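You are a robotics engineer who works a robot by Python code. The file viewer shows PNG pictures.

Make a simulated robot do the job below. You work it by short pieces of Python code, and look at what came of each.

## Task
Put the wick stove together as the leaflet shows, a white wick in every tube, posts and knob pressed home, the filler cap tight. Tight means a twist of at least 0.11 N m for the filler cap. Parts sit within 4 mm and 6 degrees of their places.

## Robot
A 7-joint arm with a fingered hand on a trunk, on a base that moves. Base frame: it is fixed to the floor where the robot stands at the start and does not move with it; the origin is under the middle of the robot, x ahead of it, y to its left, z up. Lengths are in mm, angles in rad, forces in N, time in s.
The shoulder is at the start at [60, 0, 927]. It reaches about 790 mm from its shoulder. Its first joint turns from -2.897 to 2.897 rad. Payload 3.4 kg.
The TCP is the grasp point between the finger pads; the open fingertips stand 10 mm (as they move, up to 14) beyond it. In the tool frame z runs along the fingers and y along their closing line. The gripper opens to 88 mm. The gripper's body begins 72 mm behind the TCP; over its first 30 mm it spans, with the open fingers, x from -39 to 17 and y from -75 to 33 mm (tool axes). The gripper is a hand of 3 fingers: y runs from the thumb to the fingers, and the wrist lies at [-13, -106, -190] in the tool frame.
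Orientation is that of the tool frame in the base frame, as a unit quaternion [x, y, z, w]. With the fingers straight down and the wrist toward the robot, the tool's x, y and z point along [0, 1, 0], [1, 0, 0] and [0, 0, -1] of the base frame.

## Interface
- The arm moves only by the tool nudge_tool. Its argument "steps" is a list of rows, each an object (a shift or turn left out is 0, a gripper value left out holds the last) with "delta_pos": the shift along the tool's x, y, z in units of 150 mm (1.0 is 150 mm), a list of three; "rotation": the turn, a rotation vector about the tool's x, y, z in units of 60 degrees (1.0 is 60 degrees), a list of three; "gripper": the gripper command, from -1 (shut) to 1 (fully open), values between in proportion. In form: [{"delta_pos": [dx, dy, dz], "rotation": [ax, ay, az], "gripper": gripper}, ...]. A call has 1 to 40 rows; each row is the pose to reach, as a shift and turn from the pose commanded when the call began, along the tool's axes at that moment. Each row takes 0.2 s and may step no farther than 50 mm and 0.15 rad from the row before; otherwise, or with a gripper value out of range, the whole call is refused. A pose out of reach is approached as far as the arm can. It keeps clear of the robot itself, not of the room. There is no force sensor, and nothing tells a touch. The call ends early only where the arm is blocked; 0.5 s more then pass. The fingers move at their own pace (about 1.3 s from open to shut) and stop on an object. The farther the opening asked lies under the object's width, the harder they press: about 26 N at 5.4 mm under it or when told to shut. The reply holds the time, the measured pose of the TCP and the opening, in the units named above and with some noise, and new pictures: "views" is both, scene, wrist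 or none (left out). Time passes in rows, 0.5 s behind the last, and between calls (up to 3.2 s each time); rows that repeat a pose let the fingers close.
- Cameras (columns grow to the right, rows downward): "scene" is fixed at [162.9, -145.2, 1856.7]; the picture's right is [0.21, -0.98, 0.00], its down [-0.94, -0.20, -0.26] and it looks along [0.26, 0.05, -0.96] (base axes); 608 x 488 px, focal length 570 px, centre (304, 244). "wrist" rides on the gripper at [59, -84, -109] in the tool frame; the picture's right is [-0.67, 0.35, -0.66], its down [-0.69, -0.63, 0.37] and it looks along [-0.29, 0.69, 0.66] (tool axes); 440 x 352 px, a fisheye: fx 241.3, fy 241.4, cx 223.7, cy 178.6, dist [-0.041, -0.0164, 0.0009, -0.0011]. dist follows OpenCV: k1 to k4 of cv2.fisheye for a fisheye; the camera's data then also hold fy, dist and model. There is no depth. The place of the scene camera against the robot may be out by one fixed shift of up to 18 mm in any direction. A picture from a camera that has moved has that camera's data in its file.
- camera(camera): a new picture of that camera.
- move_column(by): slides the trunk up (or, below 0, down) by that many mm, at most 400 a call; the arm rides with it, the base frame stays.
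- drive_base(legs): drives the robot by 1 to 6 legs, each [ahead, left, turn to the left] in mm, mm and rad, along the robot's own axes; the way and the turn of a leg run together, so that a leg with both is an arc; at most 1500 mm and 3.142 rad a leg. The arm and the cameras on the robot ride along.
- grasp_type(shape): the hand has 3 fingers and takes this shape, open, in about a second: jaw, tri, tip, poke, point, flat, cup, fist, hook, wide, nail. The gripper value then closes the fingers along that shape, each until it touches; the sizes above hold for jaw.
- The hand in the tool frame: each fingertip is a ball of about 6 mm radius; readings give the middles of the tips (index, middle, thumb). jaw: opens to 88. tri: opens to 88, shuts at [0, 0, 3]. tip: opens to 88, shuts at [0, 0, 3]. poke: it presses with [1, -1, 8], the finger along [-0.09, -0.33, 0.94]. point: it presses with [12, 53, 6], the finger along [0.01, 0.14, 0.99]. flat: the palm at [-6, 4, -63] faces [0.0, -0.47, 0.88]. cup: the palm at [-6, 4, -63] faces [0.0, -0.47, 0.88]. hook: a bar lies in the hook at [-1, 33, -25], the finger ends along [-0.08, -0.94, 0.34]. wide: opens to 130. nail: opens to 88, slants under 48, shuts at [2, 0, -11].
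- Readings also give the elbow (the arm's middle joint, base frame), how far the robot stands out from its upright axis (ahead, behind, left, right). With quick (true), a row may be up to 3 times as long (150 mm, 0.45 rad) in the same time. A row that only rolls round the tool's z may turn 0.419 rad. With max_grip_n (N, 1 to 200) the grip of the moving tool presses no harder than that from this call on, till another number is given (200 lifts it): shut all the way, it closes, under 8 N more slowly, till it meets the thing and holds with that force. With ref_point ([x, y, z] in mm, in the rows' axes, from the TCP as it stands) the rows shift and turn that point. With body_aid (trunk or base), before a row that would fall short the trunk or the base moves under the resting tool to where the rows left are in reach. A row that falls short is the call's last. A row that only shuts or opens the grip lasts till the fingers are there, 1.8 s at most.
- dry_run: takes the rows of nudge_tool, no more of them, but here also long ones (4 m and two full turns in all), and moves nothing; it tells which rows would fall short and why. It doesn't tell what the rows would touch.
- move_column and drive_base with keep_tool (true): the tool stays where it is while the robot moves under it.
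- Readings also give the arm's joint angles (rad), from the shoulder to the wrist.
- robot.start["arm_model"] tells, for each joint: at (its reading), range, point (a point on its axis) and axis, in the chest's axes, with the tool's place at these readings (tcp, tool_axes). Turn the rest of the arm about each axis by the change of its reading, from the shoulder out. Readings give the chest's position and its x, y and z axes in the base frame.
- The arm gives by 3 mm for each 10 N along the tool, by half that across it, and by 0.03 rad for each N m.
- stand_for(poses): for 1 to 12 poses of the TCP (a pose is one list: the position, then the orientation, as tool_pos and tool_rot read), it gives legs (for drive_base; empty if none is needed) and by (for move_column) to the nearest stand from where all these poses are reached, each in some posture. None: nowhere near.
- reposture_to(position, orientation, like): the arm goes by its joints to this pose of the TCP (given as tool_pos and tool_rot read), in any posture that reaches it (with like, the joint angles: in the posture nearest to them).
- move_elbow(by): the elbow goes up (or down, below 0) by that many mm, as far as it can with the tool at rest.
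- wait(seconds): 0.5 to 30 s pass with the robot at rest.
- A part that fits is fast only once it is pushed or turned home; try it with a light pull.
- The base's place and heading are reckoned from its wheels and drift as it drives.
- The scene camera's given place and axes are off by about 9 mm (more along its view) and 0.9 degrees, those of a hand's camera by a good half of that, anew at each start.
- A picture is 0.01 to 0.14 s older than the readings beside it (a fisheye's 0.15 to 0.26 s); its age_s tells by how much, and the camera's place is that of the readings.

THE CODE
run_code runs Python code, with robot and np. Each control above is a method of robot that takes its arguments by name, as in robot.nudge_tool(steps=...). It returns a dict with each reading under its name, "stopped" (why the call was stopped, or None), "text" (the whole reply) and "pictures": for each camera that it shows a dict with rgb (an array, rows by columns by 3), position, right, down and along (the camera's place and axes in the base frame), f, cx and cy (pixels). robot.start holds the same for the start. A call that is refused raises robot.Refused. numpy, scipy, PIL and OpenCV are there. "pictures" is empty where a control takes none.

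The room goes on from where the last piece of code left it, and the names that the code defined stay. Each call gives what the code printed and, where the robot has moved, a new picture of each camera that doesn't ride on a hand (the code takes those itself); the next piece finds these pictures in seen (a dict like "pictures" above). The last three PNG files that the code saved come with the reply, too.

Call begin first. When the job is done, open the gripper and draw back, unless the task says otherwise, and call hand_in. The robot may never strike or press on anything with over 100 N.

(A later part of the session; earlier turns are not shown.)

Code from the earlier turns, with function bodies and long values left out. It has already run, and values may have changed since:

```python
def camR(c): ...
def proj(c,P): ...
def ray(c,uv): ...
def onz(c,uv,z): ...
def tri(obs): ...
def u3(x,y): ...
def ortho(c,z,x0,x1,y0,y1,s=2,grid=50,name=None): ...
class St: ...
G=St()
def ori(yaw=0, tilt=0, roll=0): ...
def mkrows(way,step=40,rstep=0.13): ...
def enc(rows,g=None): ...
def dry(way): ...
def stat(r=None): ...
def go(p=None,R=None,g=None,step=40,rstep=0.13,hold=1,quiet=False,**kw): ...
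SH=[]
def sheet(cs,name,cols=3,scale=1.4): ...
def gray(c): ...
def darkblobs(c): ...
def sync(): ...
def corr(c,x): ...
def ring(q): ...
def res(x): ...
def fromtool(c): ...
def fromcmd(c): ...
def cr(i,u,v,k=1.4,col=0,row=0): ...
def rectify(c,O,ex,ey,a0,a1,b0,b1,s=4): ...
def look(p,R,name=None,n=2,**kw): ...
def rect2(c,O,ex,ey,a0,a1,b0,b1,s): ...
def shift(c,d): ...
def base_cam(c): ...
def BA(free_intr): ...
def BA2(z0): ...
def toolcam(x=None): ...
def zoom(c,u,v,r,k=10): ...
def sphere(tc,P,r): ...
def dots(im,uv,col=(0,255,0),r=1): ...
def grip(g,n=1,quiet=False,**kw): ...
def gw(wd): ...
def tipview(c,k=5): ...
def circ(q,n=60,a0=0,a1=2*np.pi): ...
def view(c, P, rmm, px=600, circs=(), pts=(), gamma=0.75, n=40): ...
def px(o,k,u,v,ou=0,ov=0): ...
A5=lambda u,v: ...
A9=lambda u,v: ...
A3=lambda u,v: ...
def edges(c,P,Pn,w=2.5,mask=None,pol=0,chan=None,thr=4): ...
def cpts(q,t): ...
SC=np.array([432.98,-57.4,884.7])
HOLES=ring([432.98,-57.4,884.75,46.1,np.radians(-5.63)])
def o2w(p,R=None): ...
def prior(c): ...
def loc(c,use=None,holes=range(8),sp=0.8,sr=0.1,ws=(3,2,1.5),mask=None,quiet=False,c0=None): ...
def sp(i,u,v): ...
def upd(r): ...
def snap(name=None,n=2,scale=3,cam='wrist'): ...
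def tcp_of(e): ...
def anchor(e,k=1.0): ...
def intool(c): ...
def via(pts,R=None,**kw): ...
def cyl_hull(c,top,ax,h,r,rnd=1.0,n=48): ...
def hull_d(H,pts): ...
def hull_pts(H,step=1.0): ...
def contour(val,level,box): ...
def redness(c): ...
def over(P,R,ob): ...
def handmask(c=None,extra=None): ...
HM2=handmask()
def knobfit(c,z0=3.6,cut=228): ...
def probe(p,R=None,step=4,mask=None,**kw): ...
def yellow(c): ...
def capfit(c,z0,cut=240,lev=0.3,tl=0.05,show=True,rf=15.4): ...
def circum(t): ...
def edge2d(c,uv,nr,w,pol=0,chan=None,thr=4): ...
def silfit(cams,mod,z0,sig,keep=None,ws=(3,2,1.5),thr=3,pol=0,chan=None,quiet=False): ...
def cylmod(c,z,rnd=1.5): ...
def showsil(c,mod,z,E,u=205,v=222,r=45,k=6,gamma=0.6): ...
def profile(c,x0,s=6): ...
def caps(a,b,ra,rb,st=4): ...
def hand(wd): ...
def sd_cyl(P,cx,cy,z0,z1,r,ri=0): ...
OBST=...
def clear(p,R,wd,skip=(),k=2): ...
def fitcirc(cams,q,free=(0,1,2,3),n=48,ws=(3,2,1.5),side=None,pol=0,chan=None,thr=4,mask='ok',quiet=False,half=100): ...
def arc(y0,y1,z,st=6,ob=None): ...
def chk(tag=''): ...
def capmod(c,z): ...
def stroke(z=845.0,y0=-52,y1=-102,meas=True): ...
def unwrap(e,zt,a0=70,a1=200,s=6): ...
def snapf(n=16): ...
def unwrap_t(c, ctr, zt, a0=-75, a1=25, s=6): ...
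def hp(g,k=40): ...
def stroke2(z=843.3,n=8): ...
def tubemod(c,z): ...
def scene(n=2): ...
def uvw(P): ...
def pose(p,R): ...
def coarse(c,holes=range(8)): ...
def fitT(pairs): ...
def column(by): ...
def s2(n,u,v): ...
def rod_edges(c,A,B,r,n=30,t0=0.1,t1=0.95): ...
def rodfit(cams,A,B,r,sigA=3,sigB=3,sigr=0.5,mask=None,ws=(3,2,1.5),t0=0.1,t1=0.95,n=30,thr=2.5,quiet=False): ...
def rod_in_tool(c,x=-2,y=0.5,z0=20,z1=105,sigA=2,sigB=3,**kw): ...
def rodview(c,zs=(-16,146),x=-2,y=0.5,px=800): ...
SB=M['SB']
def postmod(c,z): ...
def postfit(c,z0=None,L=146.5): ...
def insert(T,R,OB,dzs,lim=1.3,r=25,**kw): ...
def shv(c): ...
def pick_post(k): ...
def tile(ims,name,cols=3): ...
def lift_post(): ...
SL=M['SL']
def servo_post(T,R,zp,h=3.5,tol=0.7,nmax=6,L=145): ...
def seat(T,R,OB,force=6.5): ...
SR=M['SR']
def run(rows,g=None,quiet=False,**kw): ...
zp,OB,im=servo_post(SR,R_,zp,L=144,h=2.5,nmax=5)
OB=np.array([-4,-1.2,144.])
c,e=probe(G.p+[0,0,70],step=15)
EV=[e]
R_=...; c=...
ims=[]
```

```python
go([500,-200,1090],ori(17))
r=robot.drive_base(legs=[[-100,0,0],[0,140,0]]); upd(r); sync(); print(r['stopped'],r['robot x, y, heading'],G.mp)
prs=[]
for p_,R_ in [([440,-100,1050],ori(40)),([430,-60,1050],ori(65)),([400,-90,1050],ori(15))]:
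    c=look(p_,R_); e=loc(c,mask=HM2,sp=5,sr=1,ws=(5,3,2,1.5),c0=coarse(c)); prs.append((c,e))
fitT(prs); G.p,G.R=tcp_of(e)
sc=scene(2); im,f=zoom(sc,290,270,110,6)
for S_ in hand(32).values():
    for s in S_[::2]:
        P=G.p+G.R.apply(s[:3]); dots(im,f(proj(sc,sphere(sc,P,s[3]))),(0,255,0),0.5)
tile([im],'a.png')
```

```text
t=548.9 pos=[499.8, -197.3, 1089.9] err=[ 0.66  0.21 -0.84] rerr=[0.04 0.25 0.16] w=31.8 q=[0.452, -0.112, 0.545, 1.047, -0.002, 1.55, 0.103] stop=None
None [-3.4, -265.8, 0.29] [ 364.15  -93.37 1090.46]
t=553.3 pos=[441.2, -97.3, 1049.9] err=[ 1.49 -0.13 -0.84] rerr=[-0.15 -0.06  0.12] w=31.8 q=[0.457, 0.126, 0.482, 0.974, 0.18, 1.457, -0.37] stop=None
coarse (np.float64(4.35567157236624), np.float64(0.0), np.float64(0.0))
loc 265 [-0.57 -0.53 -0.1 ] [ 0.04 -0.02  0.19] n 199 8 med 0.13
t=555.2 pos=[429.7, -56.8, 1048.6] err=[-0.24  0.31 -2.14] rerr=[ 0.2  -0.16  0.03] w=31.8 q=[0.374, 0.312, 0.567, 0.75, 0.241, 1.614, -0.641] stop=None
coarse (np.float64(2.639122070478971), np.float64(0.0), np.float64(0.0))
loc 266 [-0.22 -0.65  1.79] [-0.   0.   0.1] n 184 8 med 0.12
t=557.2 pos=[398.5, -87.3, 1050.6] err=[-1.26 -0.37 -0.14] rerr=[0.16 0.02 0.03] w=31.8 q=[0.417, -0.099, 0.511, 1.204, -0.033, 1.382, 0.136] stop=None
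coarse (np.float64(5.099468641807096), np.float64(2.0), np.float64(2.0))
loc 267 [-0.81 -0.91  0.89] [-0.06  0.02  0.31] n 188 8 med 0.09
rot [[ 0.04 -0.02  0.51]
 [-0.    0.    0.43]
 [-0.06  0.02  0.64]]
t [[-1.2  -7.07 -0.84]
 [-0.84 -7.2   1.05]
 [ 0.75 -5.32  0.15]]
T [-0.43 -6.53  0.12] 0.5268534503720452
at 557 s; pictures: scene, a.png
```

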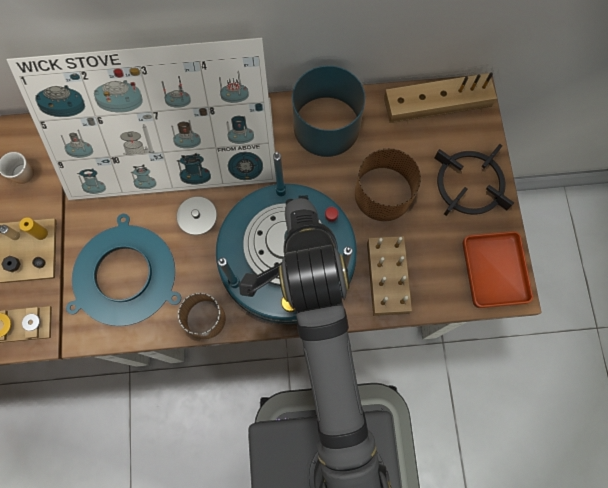

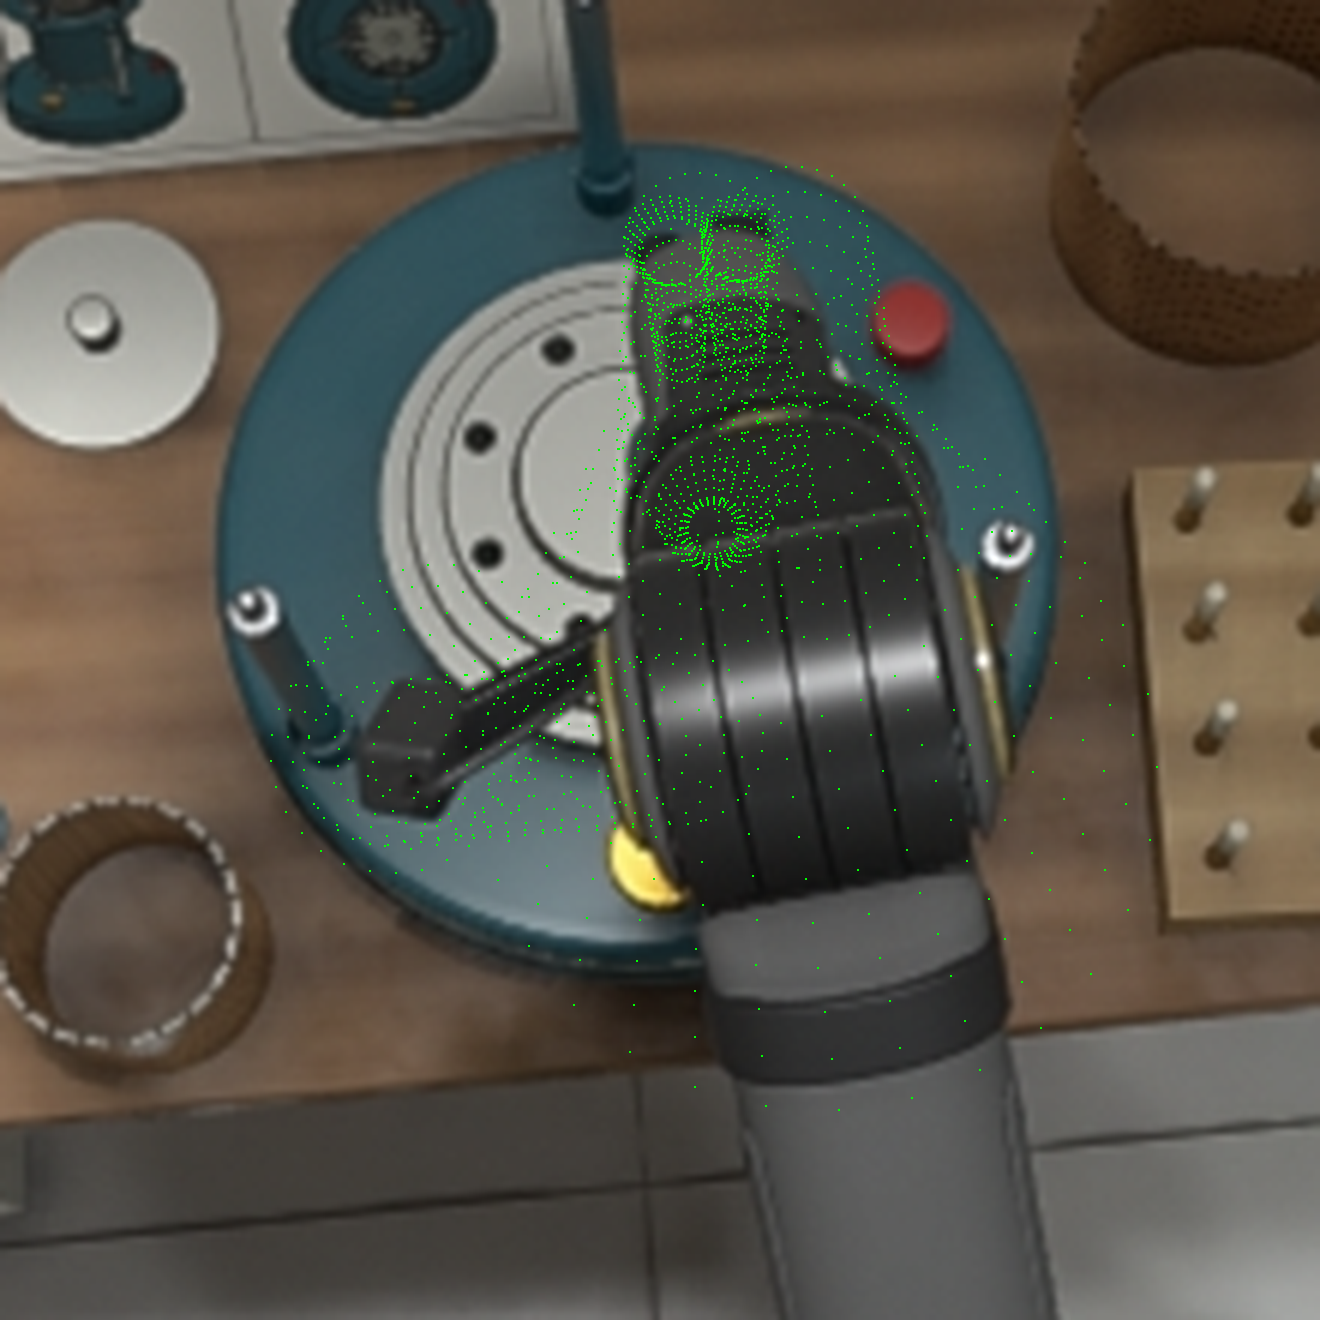

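```python
_hand0=hand
def hand(wd):
    S_=_hand0(wd); S_['cam']=np.concatenate([caps((55,-84,-116),(62,-96,-128),20,20),caps((58,-90,-128),(10,-68,-140),14,14),caps((60,-100,-130),(10,-110,-160),10,10)]); return S_
def pathclear(way,wd,skip=()):
    worst=(1e9,)
    for p,R in mkrows(way,10,0.05):
        worst=min(worst,clear(p,R,wd,skip,1)[0])
    return worst
def sgo(way,wd=None,m=8,skip=(),**kw):
    way=[(np.asarray(p,float),R) for p,R in way]; w_=pathclear(way,G.w if wd is None else wd,skip)
    if w_[0]<m: raise RuntimeError(f'path too close {w_}')
    t=dry(way).split('\n')[0]
    if not t.startswith('every'): raise RuntimeError(t)
    return via(way,**kw)
sgo([([450,-290,1050],ori(0))])
i0=len(SH)
for p_,R_ in [([470,-300,910],ori(0)),([430,-330,900],ori(25)),([400,-310,900],ori(-10)),([480,-330,920],ori(40)),([440,-290,930],ori(-20))]:
    print(clear(p_,R_,32)); sgo([(p_,R_)],hold=3); snap(n=3)
sheet(SH[i0:],'a.png',3,1.4)
```

```text
t=559.5 pos=[448.3, -287.6, 1051.1] err=[0.5  0.   1.22] rerr=[-0.24 -0.08 -0.12] w=31.8 q=[0.62, -0.014, 0.159, 1.124, 0.099, 1.391, -0.148] stop=None
[(57.6, 'cam', 'postR'), (87.6, 'fing', 'outer')]
t=560.9 pos=[468.9, -297.8, 909.2] err=[ 1.19 -0.01 -0.68] rerr=[-0.24 -0.08 -0.12] w=31.8 q=[0.611, -0.117, 0.119, 1.712, 0.161, 0.913, -0.248] stop=None
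[(124.6, 'fing', 'outer'), (131.0, 'fing', 'table')]
t=562.4 pos=[428.2, -327.5, 899.5] err=[ 0.76 -0.08 -0.38] rerr=[ 0.23 -0.28  0.18] w=31.8 q=[0.62, -0.126, -0.103, 1.756, 0.527, 1.114, -1.004] stop=None
[(84.0, 'cam', 'postR'), (111.3, 'palm', 'postR')]
t=564.1 pos=[398.3, -307.9, 900.0] err=[ 0.68 -0.75  0.12] rerr=[-0.01 -0.16  0.23] w=31.8 q=[0.827, -0.405, 0.236, 1.993, 0.204, 0.904, -0.187] stop=None
[(101.0, 'fing', 'outer'), (139.2, 'thumb', 'outer')]
t=566.3 pos=[477.4, -329.6, 919.4] err=[-0.02 -1.73 -0.48] rerr=[-0.3  -0.11  0.37] w=31.8 q=[0.702, 0.161, -0.007, 1.368, 0.586, 1.333, -1.175] stop=None
[(41.1, 'cam', 'postR'), (76.0, 'palm', 'postR')]
t=568.7 pos=[438.0, -287.9, 931.6] err=[ 0.2  -0.39  1.72] rerr=[-0.09 -0.07  0.16] w=31.8 q=[0.675, -0.246, 0.274, 1.759, -0.103, 0.991, 0.284] stop=None
at 569 s; pictures: scene, a.png
```

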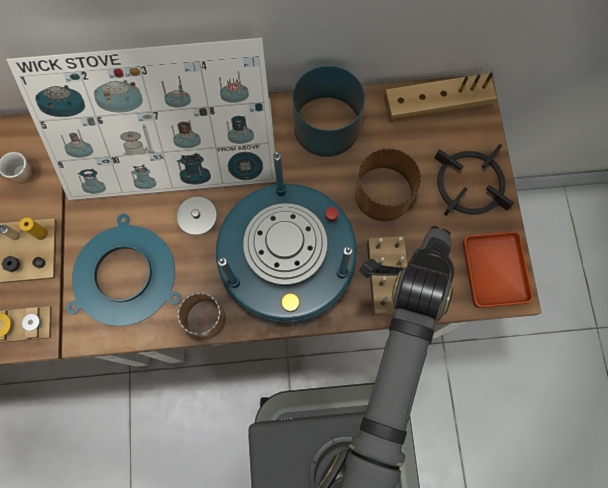

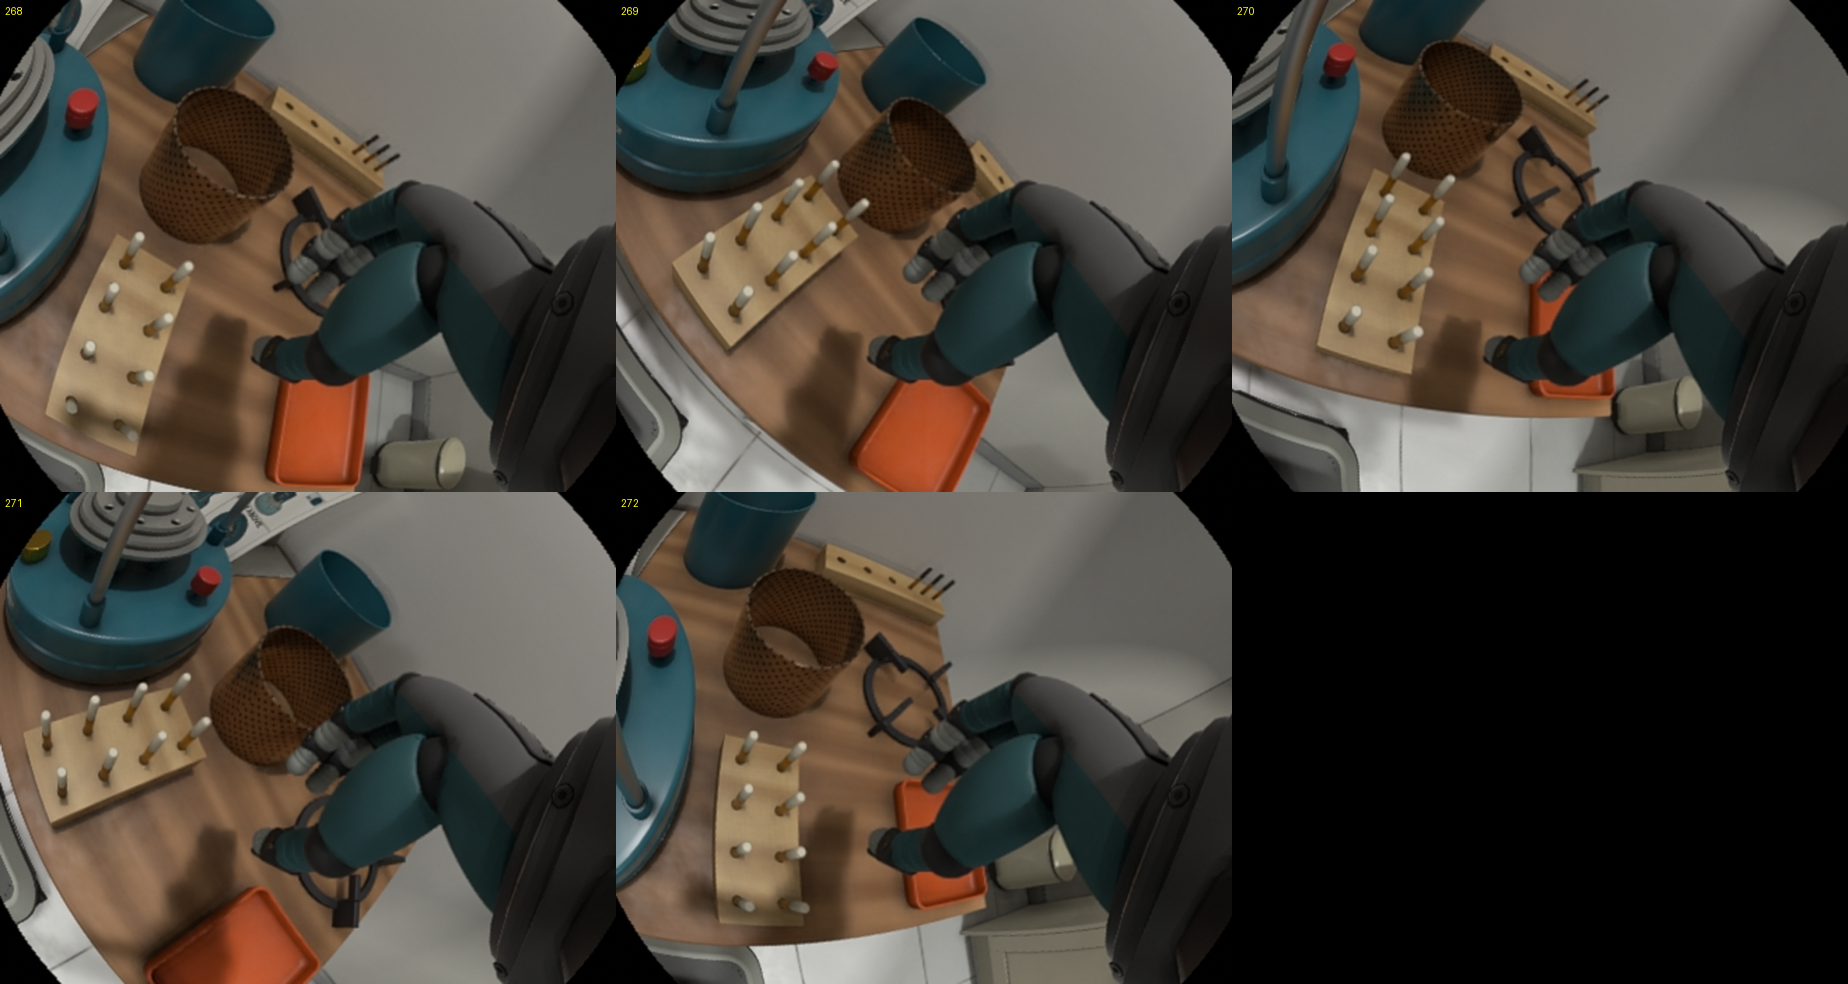

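```python
WC=[]
for i in range(268,273):
    try: WC.append(loc(SH[i],mask=HM2,holes=[]))
    except Exception as ex: WC.append(prior(SH[i]))
def s5(n,u,v): return (WC[n],cr(0,u,v,col=n%3,row=n//3))
tops={'L1':[(139,236),(834,164),(1406,156),(187,678),(754,736)],'L2':[(114,288),(799,182),(1390,198),(143,687),(748,789)],'L3':[(90,348),(755,205),(1372,248),(96,700),(745,849)],'L4':[(71,407),(710,237),(1356,311),(46,715),(748,905)],
'R1':[(188,266),(865,202),(1450,179),(207,721),(801,746)],'R2':[(168,318),(833,226),(1442,221),(162,735),(800,797)],'R3':[(147,377),(792,255),(1428,271),(114,752),(800,853)],'R4':[(131,435),(748,290),(1417,331),(62,773),(802,908)]}
WK={}
for k,v in tops.items():
    WK[k],e=tri([s5(n,*x) for n,x in enumerate(v)]); print(k,WK[k],uvw(WK[k]),e)
P,e=tri([s5(0,137,455),s5(1,729,343),s5(2,1411,372),s5(3,54,823),s5(4,802,924)]); print('block corner',P,e)
ims=[]
for n,k in((1,'L4'),(1,'R4'),(2,'L1')):
    q=WK[k]; ims.append(view(WC[n],q-[0,0,22],30,620,[[q[0],q[1],z,3.5] for z in (830,820,810,800,790,780)],n=12))
tile(ims,'a.png')
```

```text
loc 268 [ 0.17 -0.39  0.66] [ 0.05 -0.08 -0.01] n 63 0 med 0.13
loc 269 [-0.06 -0.62 -0.09] [-0.01 -0.06  0.01] n 100 0 med 0.12
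loc 270 [-0.29 -0.68 -0.9 ] [-0.04 -0.01  0.02] n 49 0 med 0.28
loc 271 [-0.19 -0.68  0.13] [ 0.01 -0.03  0.01] n 145 0 med 0.12
loc 272 [ 0.09 -0.03 -0.65] [-0.02  0.03  0.01] n 27 0 med 0.2
L1 [ 483.13 -224.32  841.97] [ 396.43 -355.77  841.97] [1.04, 0.31, 0.38, 0.81, 1.16]
L2 [ 447.59 -233.61  842.76] [ 359.73 -354.26  842.76] [0.43, 0.48, 0.05, 0.54, 0.78]
L3 [ 412.07 -242.55  842.75] [ 323.15 -352.43  842.75] [0.73, 0.94, 1.28, 1.81, 1.88]
L4 [ 377.82 -251.83  840.92] [ 287.68 -351.29  840.92] [0.16, 0.6, 0.25, 0.19, 0.44]
R1 [ 492.64 -259.07  841.94] [ 395.37 -391.78  841.94] [0.65, 0.98, 0.75, 0.96, 0.81]
R2 [ 456.84 -268.93  843.43] [ 358.25 -390.75  843.43] [1.28, 0.96, 0.77, 0.22, 0.76]
R3 [ 421.69 -277.64  842.3 ] [ 322.09 -388.8   842.3 ] [1.27, 0.64, 0.58, 1.47, 1.31]
R4 [ 387.04 -286.98  840.37] [ 286.23 -387.6   840.37] [0.77, 1.63, 0.08, 1.07, 1.42]
block corner [ 375.16 -307.02  790.7 ] [0.96, 2.15, 0.22, 1.86, 1.15]
at 569 s; pictures: a.png
```

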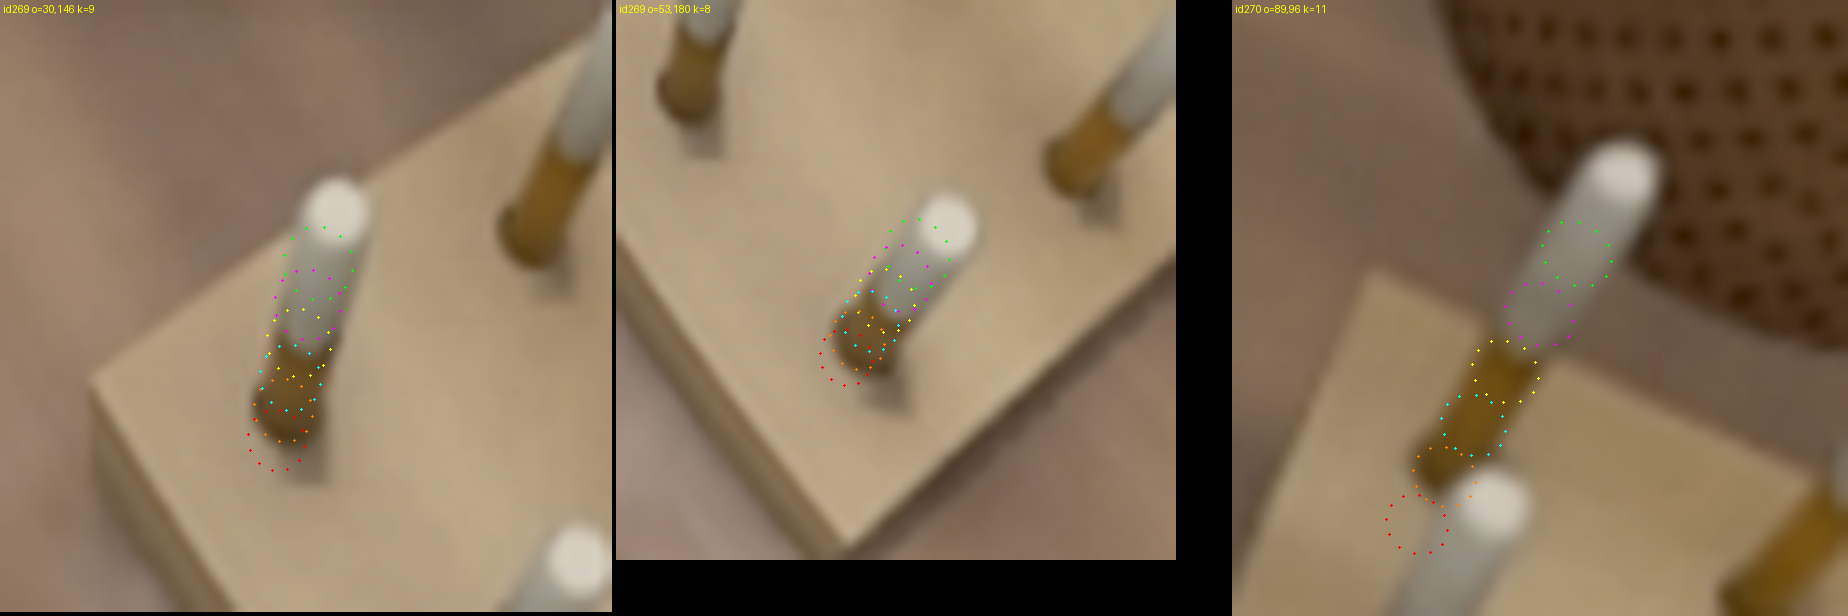

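```python
for k,q in WK.items(): q[2]=842.3; OBST['w'+k]=(q[0],q[1],790,842.5,3.6)
GW=np.array([-2,0,0.])
for k,q in WK.items():
    print(k,[(yw,clear(over([q[0],q[1],836],ori(yw),GW),ori(yw),20,('w'+k,),1)[0][0]) for yw in range(-30,91,15)])
O2=dict(OBST)
for j,h in enumerate(HOLES): OBST['h%d'%j]=(h[0],h[1],885,912,3.6)
for j,h in enumerate(HOLES):
    print(j,uvw(h-SC)[:2].round(),[(yw,)+clear(over([h[0],h[1],908],ori(yw),GW),ori(yw),18,('h%d'%j,'boss','s1'),1)[0][::2] for yw in range(-10,61,10)])
OBST=O2
```

```text
L1 [(-30, -29.9), (-15, -12.4), (0, -17.9), (15, 5.0), (30, 5.7), (45, 9.0), (60, 13.7), (75, 11.7), (90, 7.1)]
L2 [(-30, -9.6), (-15, 1.9), (0, 2.2), (15, 4.8), (30, 2.2), (45, 4.0), (60, 8.8), (75, 11.9), (90, 7.4)]
L3 [(-30, 8.3), (-15, 3.6), (0, 2.2), (15, 4.1), (30, 2.1), (45, 4.0), (60, 8.9), (75, 12.0), (90, 7.5)]
L4 [(-30, 7.7), (-15, 2.9), (0, 1.2), (15, 3.9), (30, 1.2), (45, 2.8), (60, 7.6), (75, 11.7), (90, 7.2)]
R1 [(-30, -3.1), (-15, -16.2), (0, 3.6), (15, 5.5), (30, 5.9), (45, 9.1), (60, 8.2), (75, 3.4), (90, 1.6)]
R2 [(-30, -25.0), (-15, 3.4), (0, 2.6), (15, 4.6), (30, 2.6), (45, 4.1), (60, 8.4), (75, 3.6), (90, 2.0)]
R3 [(-30, 7.9), (-15, 3.2), (0, 1.8), (15, 4.2), (30, 1.7), (45, 3.7), (60, 8.5), (75, 3.7), (90, 1.9)]
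R4 [(-30, 8.0), (-15, 3.2), (0, 1.5), (15, 4.2), (30, 1.5), (45, 3.2), (60, 8.0), (75, 3.5), (90, 1.9)]
0 [ 43. -18.] [(-10, 19.0, 'h7'), (0, 22.0, 's2'), (10, 19.3, 'h1'), (20, 15.9, 'h1'), (30, 12.7, 'h1'), (40, 9.8, 'h1'), (50, 7.4, 'h1'), (60, 5.9, 'h1')]
1 [ 18. -43.] [(-10, 11.2, 'h2'), (0, 8.5, 'h2'), (10, 6.5, 'h2'), (20, 2.9, 'postR'), (30, -3.6, 'postR'), (40, -7.4, 'postR'), (50, -7.3, 'postR'), (60, -3.4, 'postR')]
2 [-18. -43.] [(-10, 3.6, 'h1'), (0, 2.9, 'h1'), (10, 4.0, 'h1'), (20, 1.8, 'postR'), (30, -7.2, 'postR'), (40, -15.6, 'postR'), (50, -22.1, 'postR'), (60, -25.1, 'postR')]
3 [-43. -18.] [(-10, 2.9, 'h2'), (0, 3.8, 'h2'), (10, 6.0, 'h2'), (20, 9.1, 'h2'), (30, 12.6, 'h2'), (40, 15.5, 'h4'), (50, 6.2, 'postR'), (60, -2.6, 'postR')]
4 [-43.  18.] [(-10, 14.3, 'h3'), (0, 13.9, 'h5'), (10, 10.4, 'h5'), (20, 7.1, 'h5'), (30, 4.5, 'h5'), (40, 3.0, 'h5'), (50, 3.3, 'h5'), (60, 5.1, 'h5')]
5 [-18.  43.] [(-10, -3.2, 'postL'), (0, 2.9, 'h6'), (10, 4.0, 'h6'), (20, 4.8, 'h6'), (30, 3.1, 'h6'), (40, 3.1, 'h6'), (50, 4.8, 'h6'), (60, 5.9, 'h4')]
6 [18. 43.] [(-10, -1.3, 'postL'), (0, 3.8, 'h7'), (10, 0.8, 'postL'), (20, 1.1, 'postL'), (30, 5.9, 'h5'), (40, 7.4, 'h5'), (50, 9.7, 'h5'), (60, 12.6, 'h5')]
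7 [43. 18.] [(-10, 6.5, 'h6'), (0, 8.4, 'h6'), (10, 7.9, 'postL'), (20, 10.8, 'postL'), (30, 17.3, 'h6'), (40, 20.6, 'h6'), (50, 20.9, 'h0'), (60, 17.6, 'h0')]
at 569 s; pictures: none, as the robot has not moved
```

```python
def whitemod(c,z):
    top=np.array([z[0],z[1],z[4]]); ax=np.array([z[2],z[3],1.]); return cyl_hull(c,top,ax,26,3.5,1.0)
def wicktop(e,q):
    # world fit of the white part, upright, height known
    md=lambda c,z:cyl_hull(c,np.array([z[0],z[1],842.6]),[0,0,-1],26,3.5,1.0)
    z,E=silfit([e],md,q[:2],[2,2],pol=-1,chan=[-0.3,0.3,1.0],ws=(4,3,2,1.5),quiet=True)
    u,v=proj(e,[q[0],q[1],830])[0]; return z,showsil(e,md,z,E[0],u,v,30,7,0.75)
def to_wick(k,yaw=60,zg=835.5):
    R=ori(yaw); q=WK[k]; tg=over([q[0],q[1],0],R,GW)
    if abs(G.w-22)>3: grip(gw(22),n=2,quiet=True,max_grip_n=200)
    sgo([(tg+[0,0,900],R),(tg+[0,0,868],R)],step=30,hold=2,quiet=True)
    c=snap(); e=prior(c)
    try: e=loc(c,mask=HM2,holes=[],quiet=True)
    except Exception: pass
    anchor(e,0.8); z,im=wicktop(e,q); print('wick',z-q[:2]); tg=over([z[0],z[1],0],R,GW)
    go(tg+[0,0,zg],R,step=12,hold=3,quiet=True); c=snap()
    zt,E=silfit([intool(c)],whitemod,[-2,0,0,0,zg-842.6],[3,3,.01,.01,.2],pol=-1,chan=[-0.3,0.3,1.0],ws=(4,3,2,1.5))
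    return [im,showsil(intool(c),whitemod,zt,E[0],195,225,35,6,0.75)],zt
ims,zt=to_wick('R4'); tile(ims,'a.png'); print(G.last['fingertips'])
```

```text
anchor [-1.48 -2.34 -1.27] [-0.25 -0.01  0.19]
wick [1.32 0.37]
sil [-1.5  -0.15 -0.    0.   -7.1 ] n 49 med 0.33
[[4.5, 16.0, 3.4], [-9.4, 17.0, 2.8], [-0.2, -16.3, 2.9]]
at 574 s; pictures: scene, a.png
```

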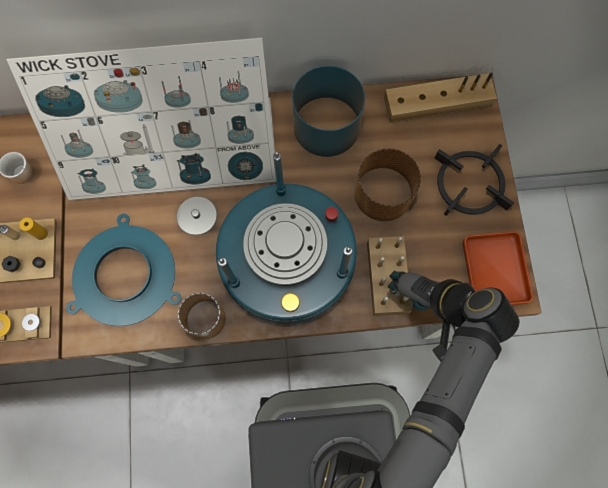

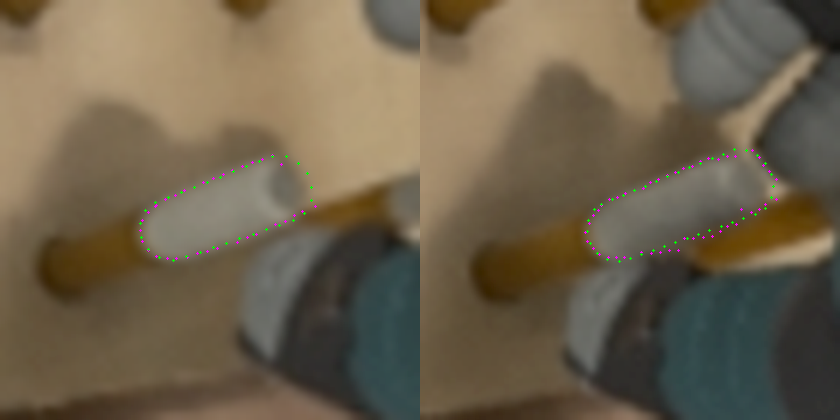

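```python
def wv(c,px=600): return view(intool(c),[-2,0,22],38,px,[[-2,0,z,3.3] for z in (-7,19,75)],n=12,gamma=0.7)
grip(-1,n=6,max_grip_n=6); c1=snap()
grip(-1,n=6)
go(G.p+[0,0,15],step=5,hold=3); c2=snap(); print(G.last['fingertips'])
upd(robot.wait(seconds=5)); c3=snap(); print(G.last['fingertips'],G.w)
tile([wv(c1),wv(c2),wv(c3)],'a.png')
```

```text
w 0.0 tips [[4.9, 7.1, 2.3], [-8.9, 4.7, 3.4], [-1.6, -5.2, 2.3]] err [0.92 0.13 0.42]
w 0.0 tips [[4.9, 7.1, 2.3], [-8.9, 4.7, 3.4], [-1.6, -5.2, 2.3]] err [0.92 0.13 0.42]
t=579.2 pos=[386.4, -282.1, 851.8] err=[1.91 0.54 1.42] rerr=[-0.11  0.03 -0.21] w=0.0 q=[0.379, -0.11, -0.307, 1.887, 0.627, 1.312, -1.583] stop=None
[[4.9, 7.1, 2.3], [-8.9, 4.7, 3.4], [-1.6, -5.2, 2.3]]
[[4.9, 7.1, 2.3], [-8.9, 4.7, 3.4], [-1.6, -5.2, 2.3]] 0.0
at 584 s; pictures: scene, a.png
```

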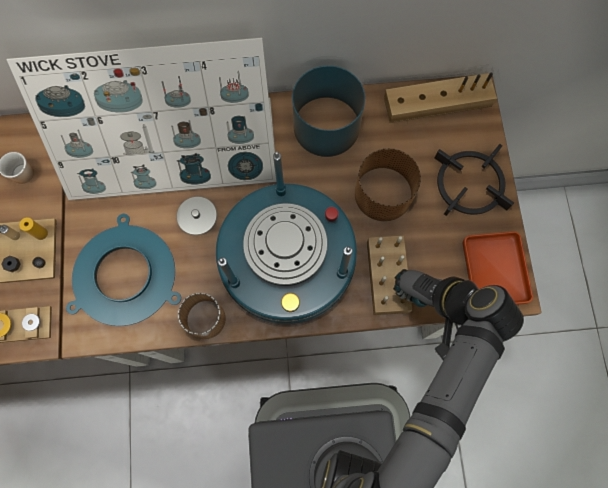

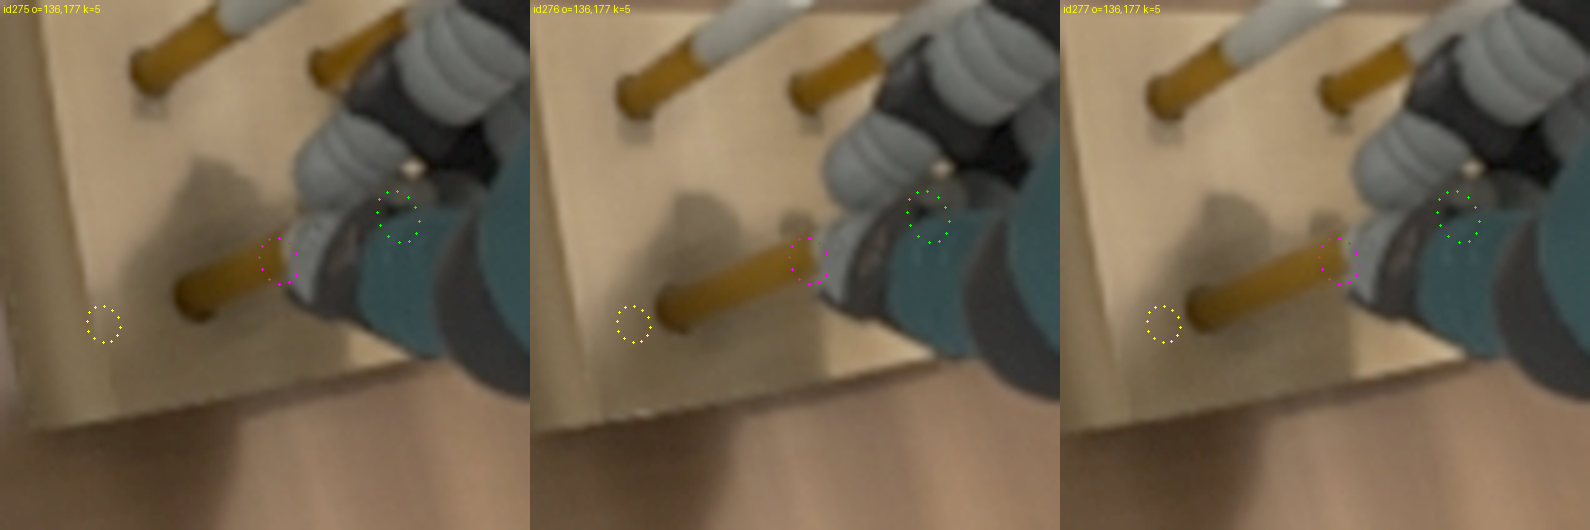

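```python
go(G.p+[0,0,25],step=6,hold=3); c2=snap(n=3); print(G.last['fingertips'])
go(G.p+[0,0,45],step=15,hold=3); c3=snap(n=3); print(G.last['fingertips'])
def wickmod(c,z):
    top=np.array([z[0],z[1],5.]); ft=np.array([z[2],z[3],z[4]]); h=np.linalg.norm(ft-top); return cyl_hull(c,top,(ft-top)/h,h,z[5],0.8)
def wickfit(c,z0,L=75,ws=(4,3,2,1.5),quiet=False):
    z,E=silfit([intool(c)],wickmod,np.r_[-2.5,0.5,z0[:2],L,3.2],[.7,1.5,4,4,0.1,0.15],keep=lambda uv:uv[:,0]<189,ws=ws,thr=3,quiet=quiet)
    return z,showsil(intool(c),wickmod,z,E[0],178,232,36,7,0.75)
z1,im1=wickfit(c2,[-2,0]); z2,im2=wickfit(c3,[-2,0])
tile([wv(c2),im1,im2],'a.png')
```

```text
t=585.9 pos=[385.5, -282.7, 874.8] err=[ 1.02 -0.07 -0.58] rerr=[-0.11  0.03 -0.21] w=0.0 q=[0.377, -0.117, -0.305, 1.815, 0.614, 1.375, -1.532] stop=None
[[4.9, 7.1, 2.3], [-8.9, 4.7, 3.4], [-1.6, -5.2, 2.3]]
t=587.6 pos=[385.6, -281.4, 921.7] err=[1.11 1.23 1.32] rerr=[ 0.25  0.05 -0.21] w=0.0 q=[0.375, -0.106, -0.309, 1.662, 0.613, 1.496, -1.45] stop=None
[[4.9, 7.1, 2.3], [-8.9, 4.7, 3.4], [-1.6, -5.2, 2.3]]
sil [-2.    1.62 -2.95 -2.26 75.    3.15] n 55 med 0.19
sil [-1.96  1.63 -3.86 -2.19 75.    3.44] n 53 med 0.13
at 588 s; pictures: scene, a.png
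```

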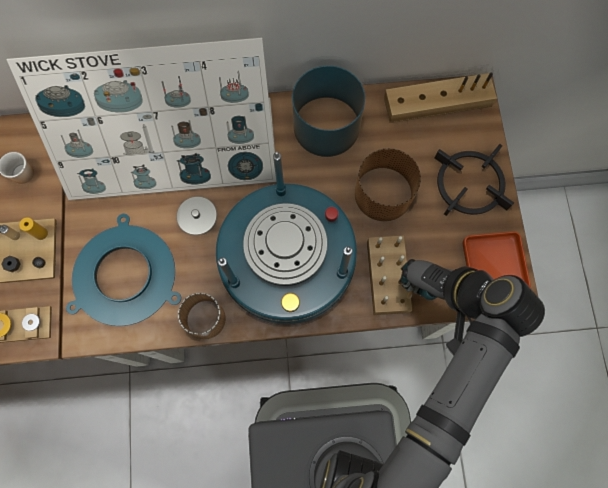

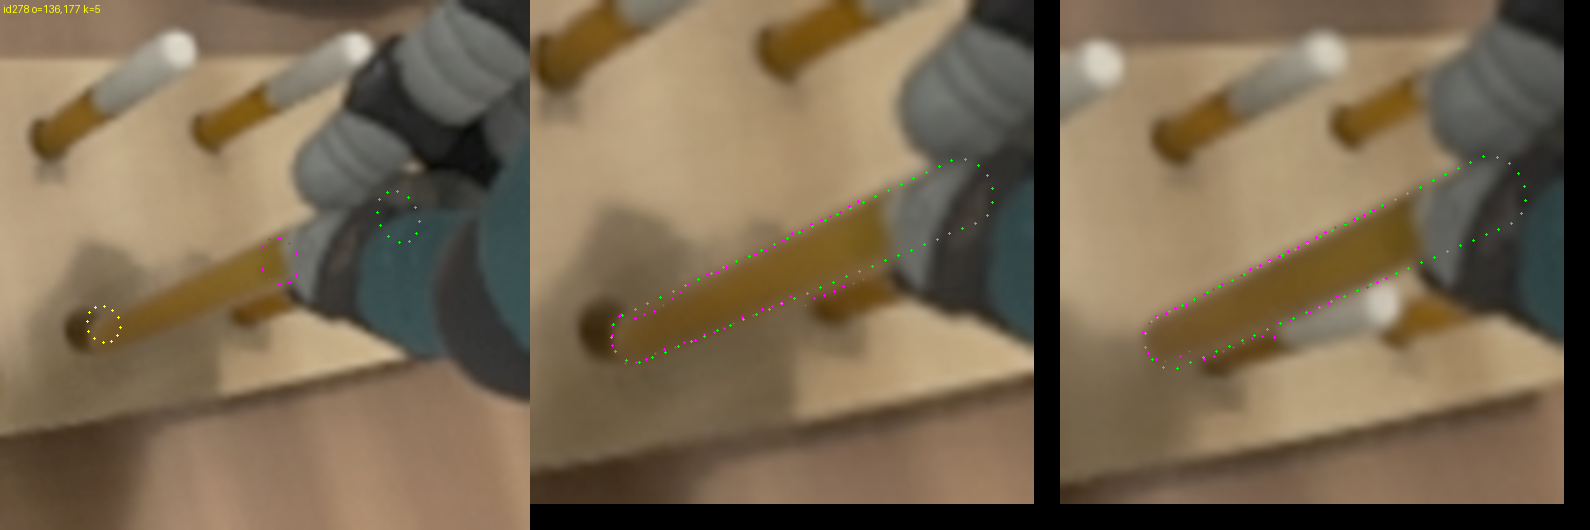

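```python
del OBST['wR4']
OB=np.array([-3.4,-2.2,75.]); R_=ori(20); BT=np.array([SC[0]-10,SC[1]-3,895.5])
sgo([([385,-283,1095],ori(45)),(over(BT+[0,0,125],R_,OB),R_),(over(BT+[0,0,12],R_,OB),R_)],wd=5)
c,e=probe(over(BT+[0,0,6],R_,OB),R_); anchor(e); zw,im=wickfit(c,OB); ims=[im]
for dz in (2,0.5,-1,-2.5,-4,-5.5):
    c,e=probe(over(BT+[0,0,dz],R_,OB),R_); z_,im=wickfit(c,zw[2:4]); lag=tcp_of(e)[0][2]-G.p[2]; print('   TCP above boss',tcp_of(e)[0][2]-895.5)
    if lag>0.9 or np.linalg.norm(z_[2:4]-zw[2:4])>1.0: break
ims.append(im); go(G.p+[0,0,15],step=8); tile(ims,'a.png')
```

```text
t=591.0 pos=[425.0, -54.4, 984.2] err=[ 1.17 -0.57  1.82] rerr=[-0.04 -0.25 -0.1 ] w=0.0 q=[-0.194, -0.065, 0.009, 1.417, -0.099, 1.148, 0.161] stop=None
cmd [423.88 -56.45 976.5 ] vis-cmd [1.42 0.68 1.84] read-cmd [ 1.96 -0.06  2.12] rot [-0.1 -0.1 -0.1] w 0.0
anchor [1.42 0.68 1.84] [-0.1 -0.1 -0.1]
sil [-1.69  2.85 -2.35  3.59 75.    3.31] n 50 med 0.14
cmd [423.88 -56.45 972.5 ] vis-cmd [-0.49  0.24  0.24] read-cmd [-0.84  0.11  0.22] rot [ 0.36 -0.01 -0.1 ] w 0.0
sil [-1.6   2.92 -2.34  3.65 75.    3.34] n 50 med 0.13
   TCP above boss 77.24230941167127
cmd [423.88 -56.45 971.  ] vis-cmd [-0.45  0.34  0.12] read-cmd [ 1.07 -0.87  1.02] rot [ 0.4   0.04 -0.11] w 0.0
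sil [-1.57  2.97 -2.36  3.71 75.    3.35] n 50 med 0.1
   TCP above boss 75.62338065495578
cmd [423.88 -56.45 969.5 ] vis-cmd [-0.59  0.57 -0.1 ] read-cmd [ 0.35  1.23 -0.08] rot [ 0.33  0.01 -0.18] w 0.0
sil [-1.61  2.94 -2.36  3.71 75.    3.32] n 51 med 0.14
   TCP above boss 73.9013581565489
cmd [423.88 -56.45 968.  ] vis-cmd [0.01 0.17 0.08] read-cmd [0.46 0.33 0.02] rot [ 0.37  0.01 -0.13] w 0.0
sil [-1.63  2.96 -2.39  3.74 75.    3.34] n 50 med 0.16
   TCP above boss 72.57857566778443
cmd [423.88 -56.45 966.5 ] vis-cmd [-0.02  0.31  0.05] read-cmd [0.15 0.92 0.22] rot [ 0.34 -0.01 -0.13] w 0.0
sil [-1.64  2.85 -2.29  3.71 75.    3.33] n 51 med 0.11
   TCP above boss 71.04515672014475
cmd [423.88 -56.45 965.  ] vis-cmd [-0.39  0.17  0.28] read-cmd [ 0.06 -0.08 -0.48] rot [ 0.31 -0.01 -0.12] w 0.0
sil [-1.46  3.5  -2.58  4.79 75.    3.34] n 50 med 0.1
   TCP above boss 69.779529465721
t=598.9 pos=[423.5, -54.4, 978.3] err=[-0.33 -0.58 -1.58] rerr=[ 0.35 -0.1   0.06] w=0.0 q=[-0.194, -0.075, 0.009, 1.445, -0.093, 1.129, 0.164] stop=None
at 599 s; pictures: scene, a.png
```

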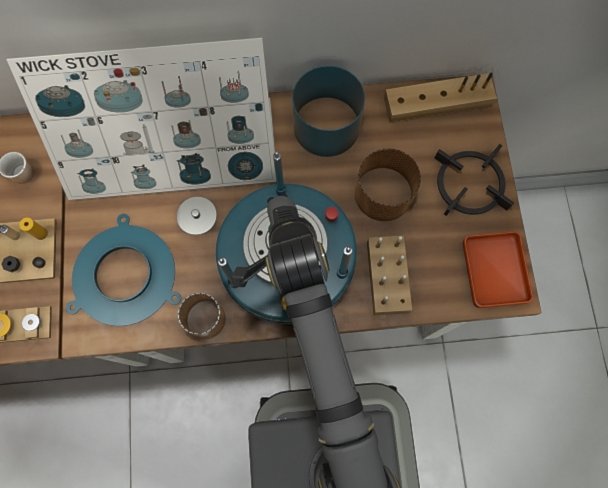

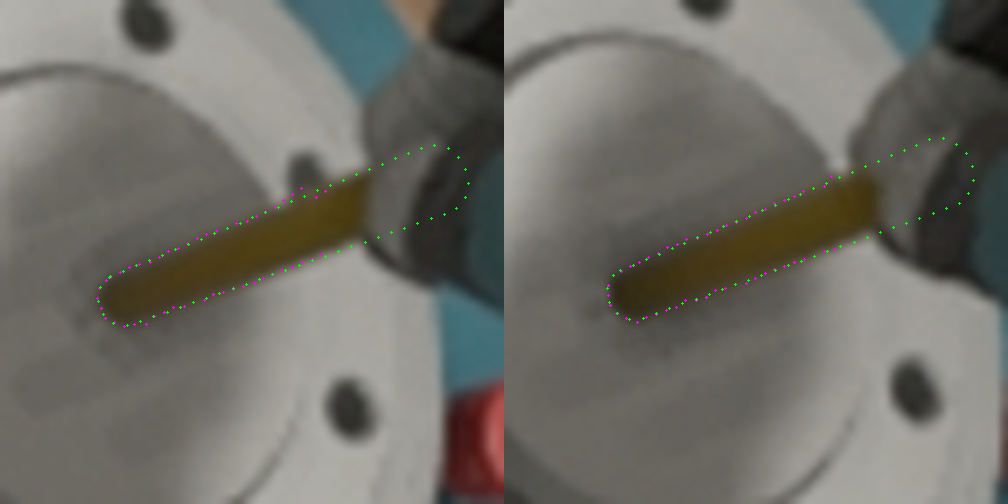

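```python
FILLED=[]; HY={0:15,1:0,2:0,3:20,4:5,5:30,6:45,7:40}; LW=70.3
def free(j=None): return [k for k in range(8) if k not in FILLED and k!=j]
def servo_wick(j,ft,h=3.0,tol=0.6,nmax=6,L=None):
    L=L or LW; T=np.r_[HOLES[j][:2],885.3]; R=ori(HY[j])
    for i in range(nmax):
        hh=h if i else 9; OB=np.r_[ft,L]
        go(over(T+[0,0,hh],R,OB),R,step=8,hold=2,quiet=True); c=snap(n=1); e=loc(c,mask=HM2,quiet=True,holes=free(j)); a,Ra=tcp_of(e); G.p,G.R=a,Ra
        z,im=wickfit(c,ft,L,quiet=True); ft=z[2:4]; OB=np.r_[ft,L]; err=G.p+G.R.apply(OB)-T; print('foot',ft,'top',z[:2],'err',err)
        if i and np.hypot(*err[:2])<tol: break
    return z,OB,T,R,view(e,T,16,450,[[*T,4]],n=16)
def start_wick(j,ft):
    T=np.r_[HOLES[j][:2],885.3]; R=ori(HY[j]); OB=np.r_[ft,LW]
    sgo([(over(T+[0,0,25],R,OB),R)],wd=5,m=5,quiet=True)
    z,OB,T,R,im=servo_wick(j,ft); ims=[im]; ok=True
    for dz in (-2.5,-6):
        c,e=probe(over(T+[0,0,dz],R,OB),R,step=4,holes=free(j)); lag=tcp_of(e)[0][2]-G.p[2]; ims.append(view(e,T,16,450,[[*T,4]],n=16))
        if lag>1.0: ok=False; break
    return ok,z,OB,T,R,ims
z_,im=wickfit(snap(),z_[2:4]+[1.5,-2.3],LW)
ok,zw,OB,T_,R_,ims=start_wick(2,z_[2:4]); print(ok); tile(ims+[wv(SH[-1],450)],'a.png',4)
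```

```text
sil [-3.34 -2.09 -1.75  2.15 70.3   2.78] n 40 med 0.29
foot [-0.68  3.23] top [-3.14 -1.81] err [ 1.1   1.61 10.61]
foot [1.76 0.14] top [-3.07 -1.43] err [-2.46  2.7   2.63]
foot [ 2.74 -0.68] top [-3.14 -2.3 ] err [-1.9   1.2   1.06]
foot [ 5.23 -2.99] top [-3.16 -2.1 ] err [-2.67  2.34  2.8 ]
foot [ 8.23 -6.2 ] top [-3.14 -2.03] err [-2.92  2.96  3.64]
foot [ 9.5  -9.75] top [-2.99 -1.35] err [-3.46  1.69  3.05]
cmd [ 438.21 -112.78  953.1 ] vis-cmd [ 1.01 -1.    0.12] read-cmd [ 1.26 -0.21  0.82] rot [-0.27 -0.01  0.09] w 0.0
cmd [ 438.21 -112.78  949.6 ] vis-cmd [ 0.91 -0.84 -0.56] read-cmd [ 0.67 -0.71 -0.78] rot [-0.26  0.03  0.12] w 0.0
True
at 607 s; pictures: scene, a.png
```

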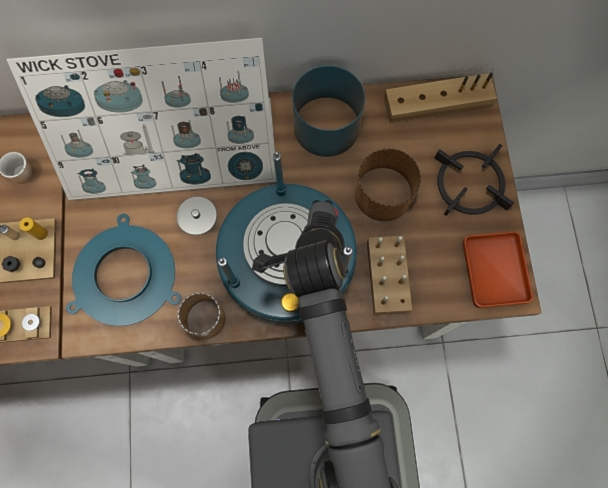

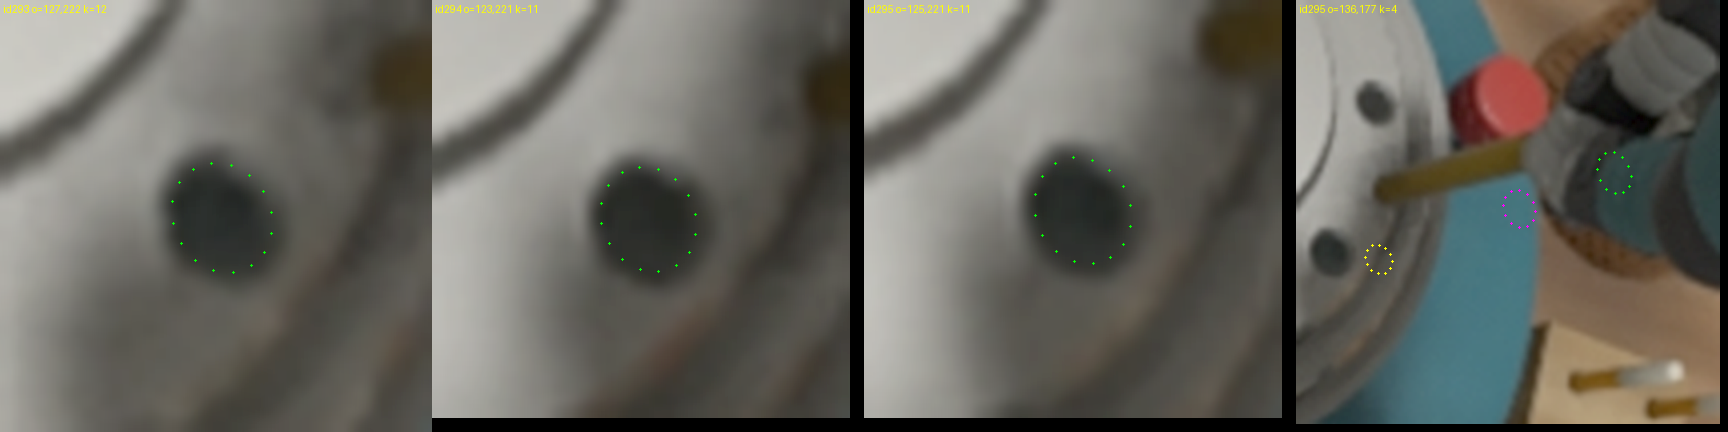

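```python
go(G.p+[0,0,22],step=8,hold=3); c=snap(); print(G.last['fingertips'])
tile([wv(x,450) for x in SH[-11:]],'a.png',4)
for x in SH[-11:]: print(x['id'],x['rd']['t'],x['rd']['fingertips'])
```

```text
t=608.4 pos=[437.6, -110.6, 972.8] err=[-0.04 -0.32  1.32] rerr=[-0.32 -0.    0.2 ] w=0.0 q=[-0.131, -0.105, 0.005, 1.501, -0.279, 1.162, 0.463] stop=None
[[4.8, 1.3, 1.8], [-8.1, 4.9, 3.0], [-0.8, 0.7, 1.0]]
286 598.0 [[5.7, 2.2, 2.5], [-9.0, 3.5, 2.7], [0.0, -1.9, 0.8]]
287 598.9 [[5.7, 2.2, 2.5], [-9.0, 3.5, 2.7], [0.0, -1.9, 0.8]]
288 600.8 [[5.7, 2.2, 2.5], [-9.0, 3.5, 2.7], [0.0, -1.9, 0.8]]
289 601.5 [[5.7, 2.2, 2.5], [-9.0, 3.5, 2.7], [0.0, -1.9, 0.8]]
290 602.3 [[5.7, 2.2, 2.5], [-9.0, 3.5, 2.7], [0.0, -1.9, 0.8]]
291 603.0 [[5.7, 2.2, 2.5], [-9.0, 3.5, 2.7], [0.0, -1.9, 0.8]]
292 603.9 [[5.7, 2.2, 2.5], [-9.0, 3.5, 2.7], [0.0, -1.9, 0.8]]
293 604.6 [[5.7, 2.2, 2.5], [-9.0, 3.5, 2.7], [0.0, -1.9, 0.8]]
294 605.8 [[5.7, 2.2, 2.5], [-9.0, 3.5, 2.7], [-0.4, -0.2, 1.7]]
295 606.8 [[5.7, 2.2, 2.5], [-9.3, 2.9, 2.9], [-0.8, 0.7, 1.0]]
296 608.4 [[4.8, 1.3, 1.8], [-8.1, 4.9, 3.0], [-0.8, 0.7, 1.0]]
at 608 s; pictures: scene, a.png
```

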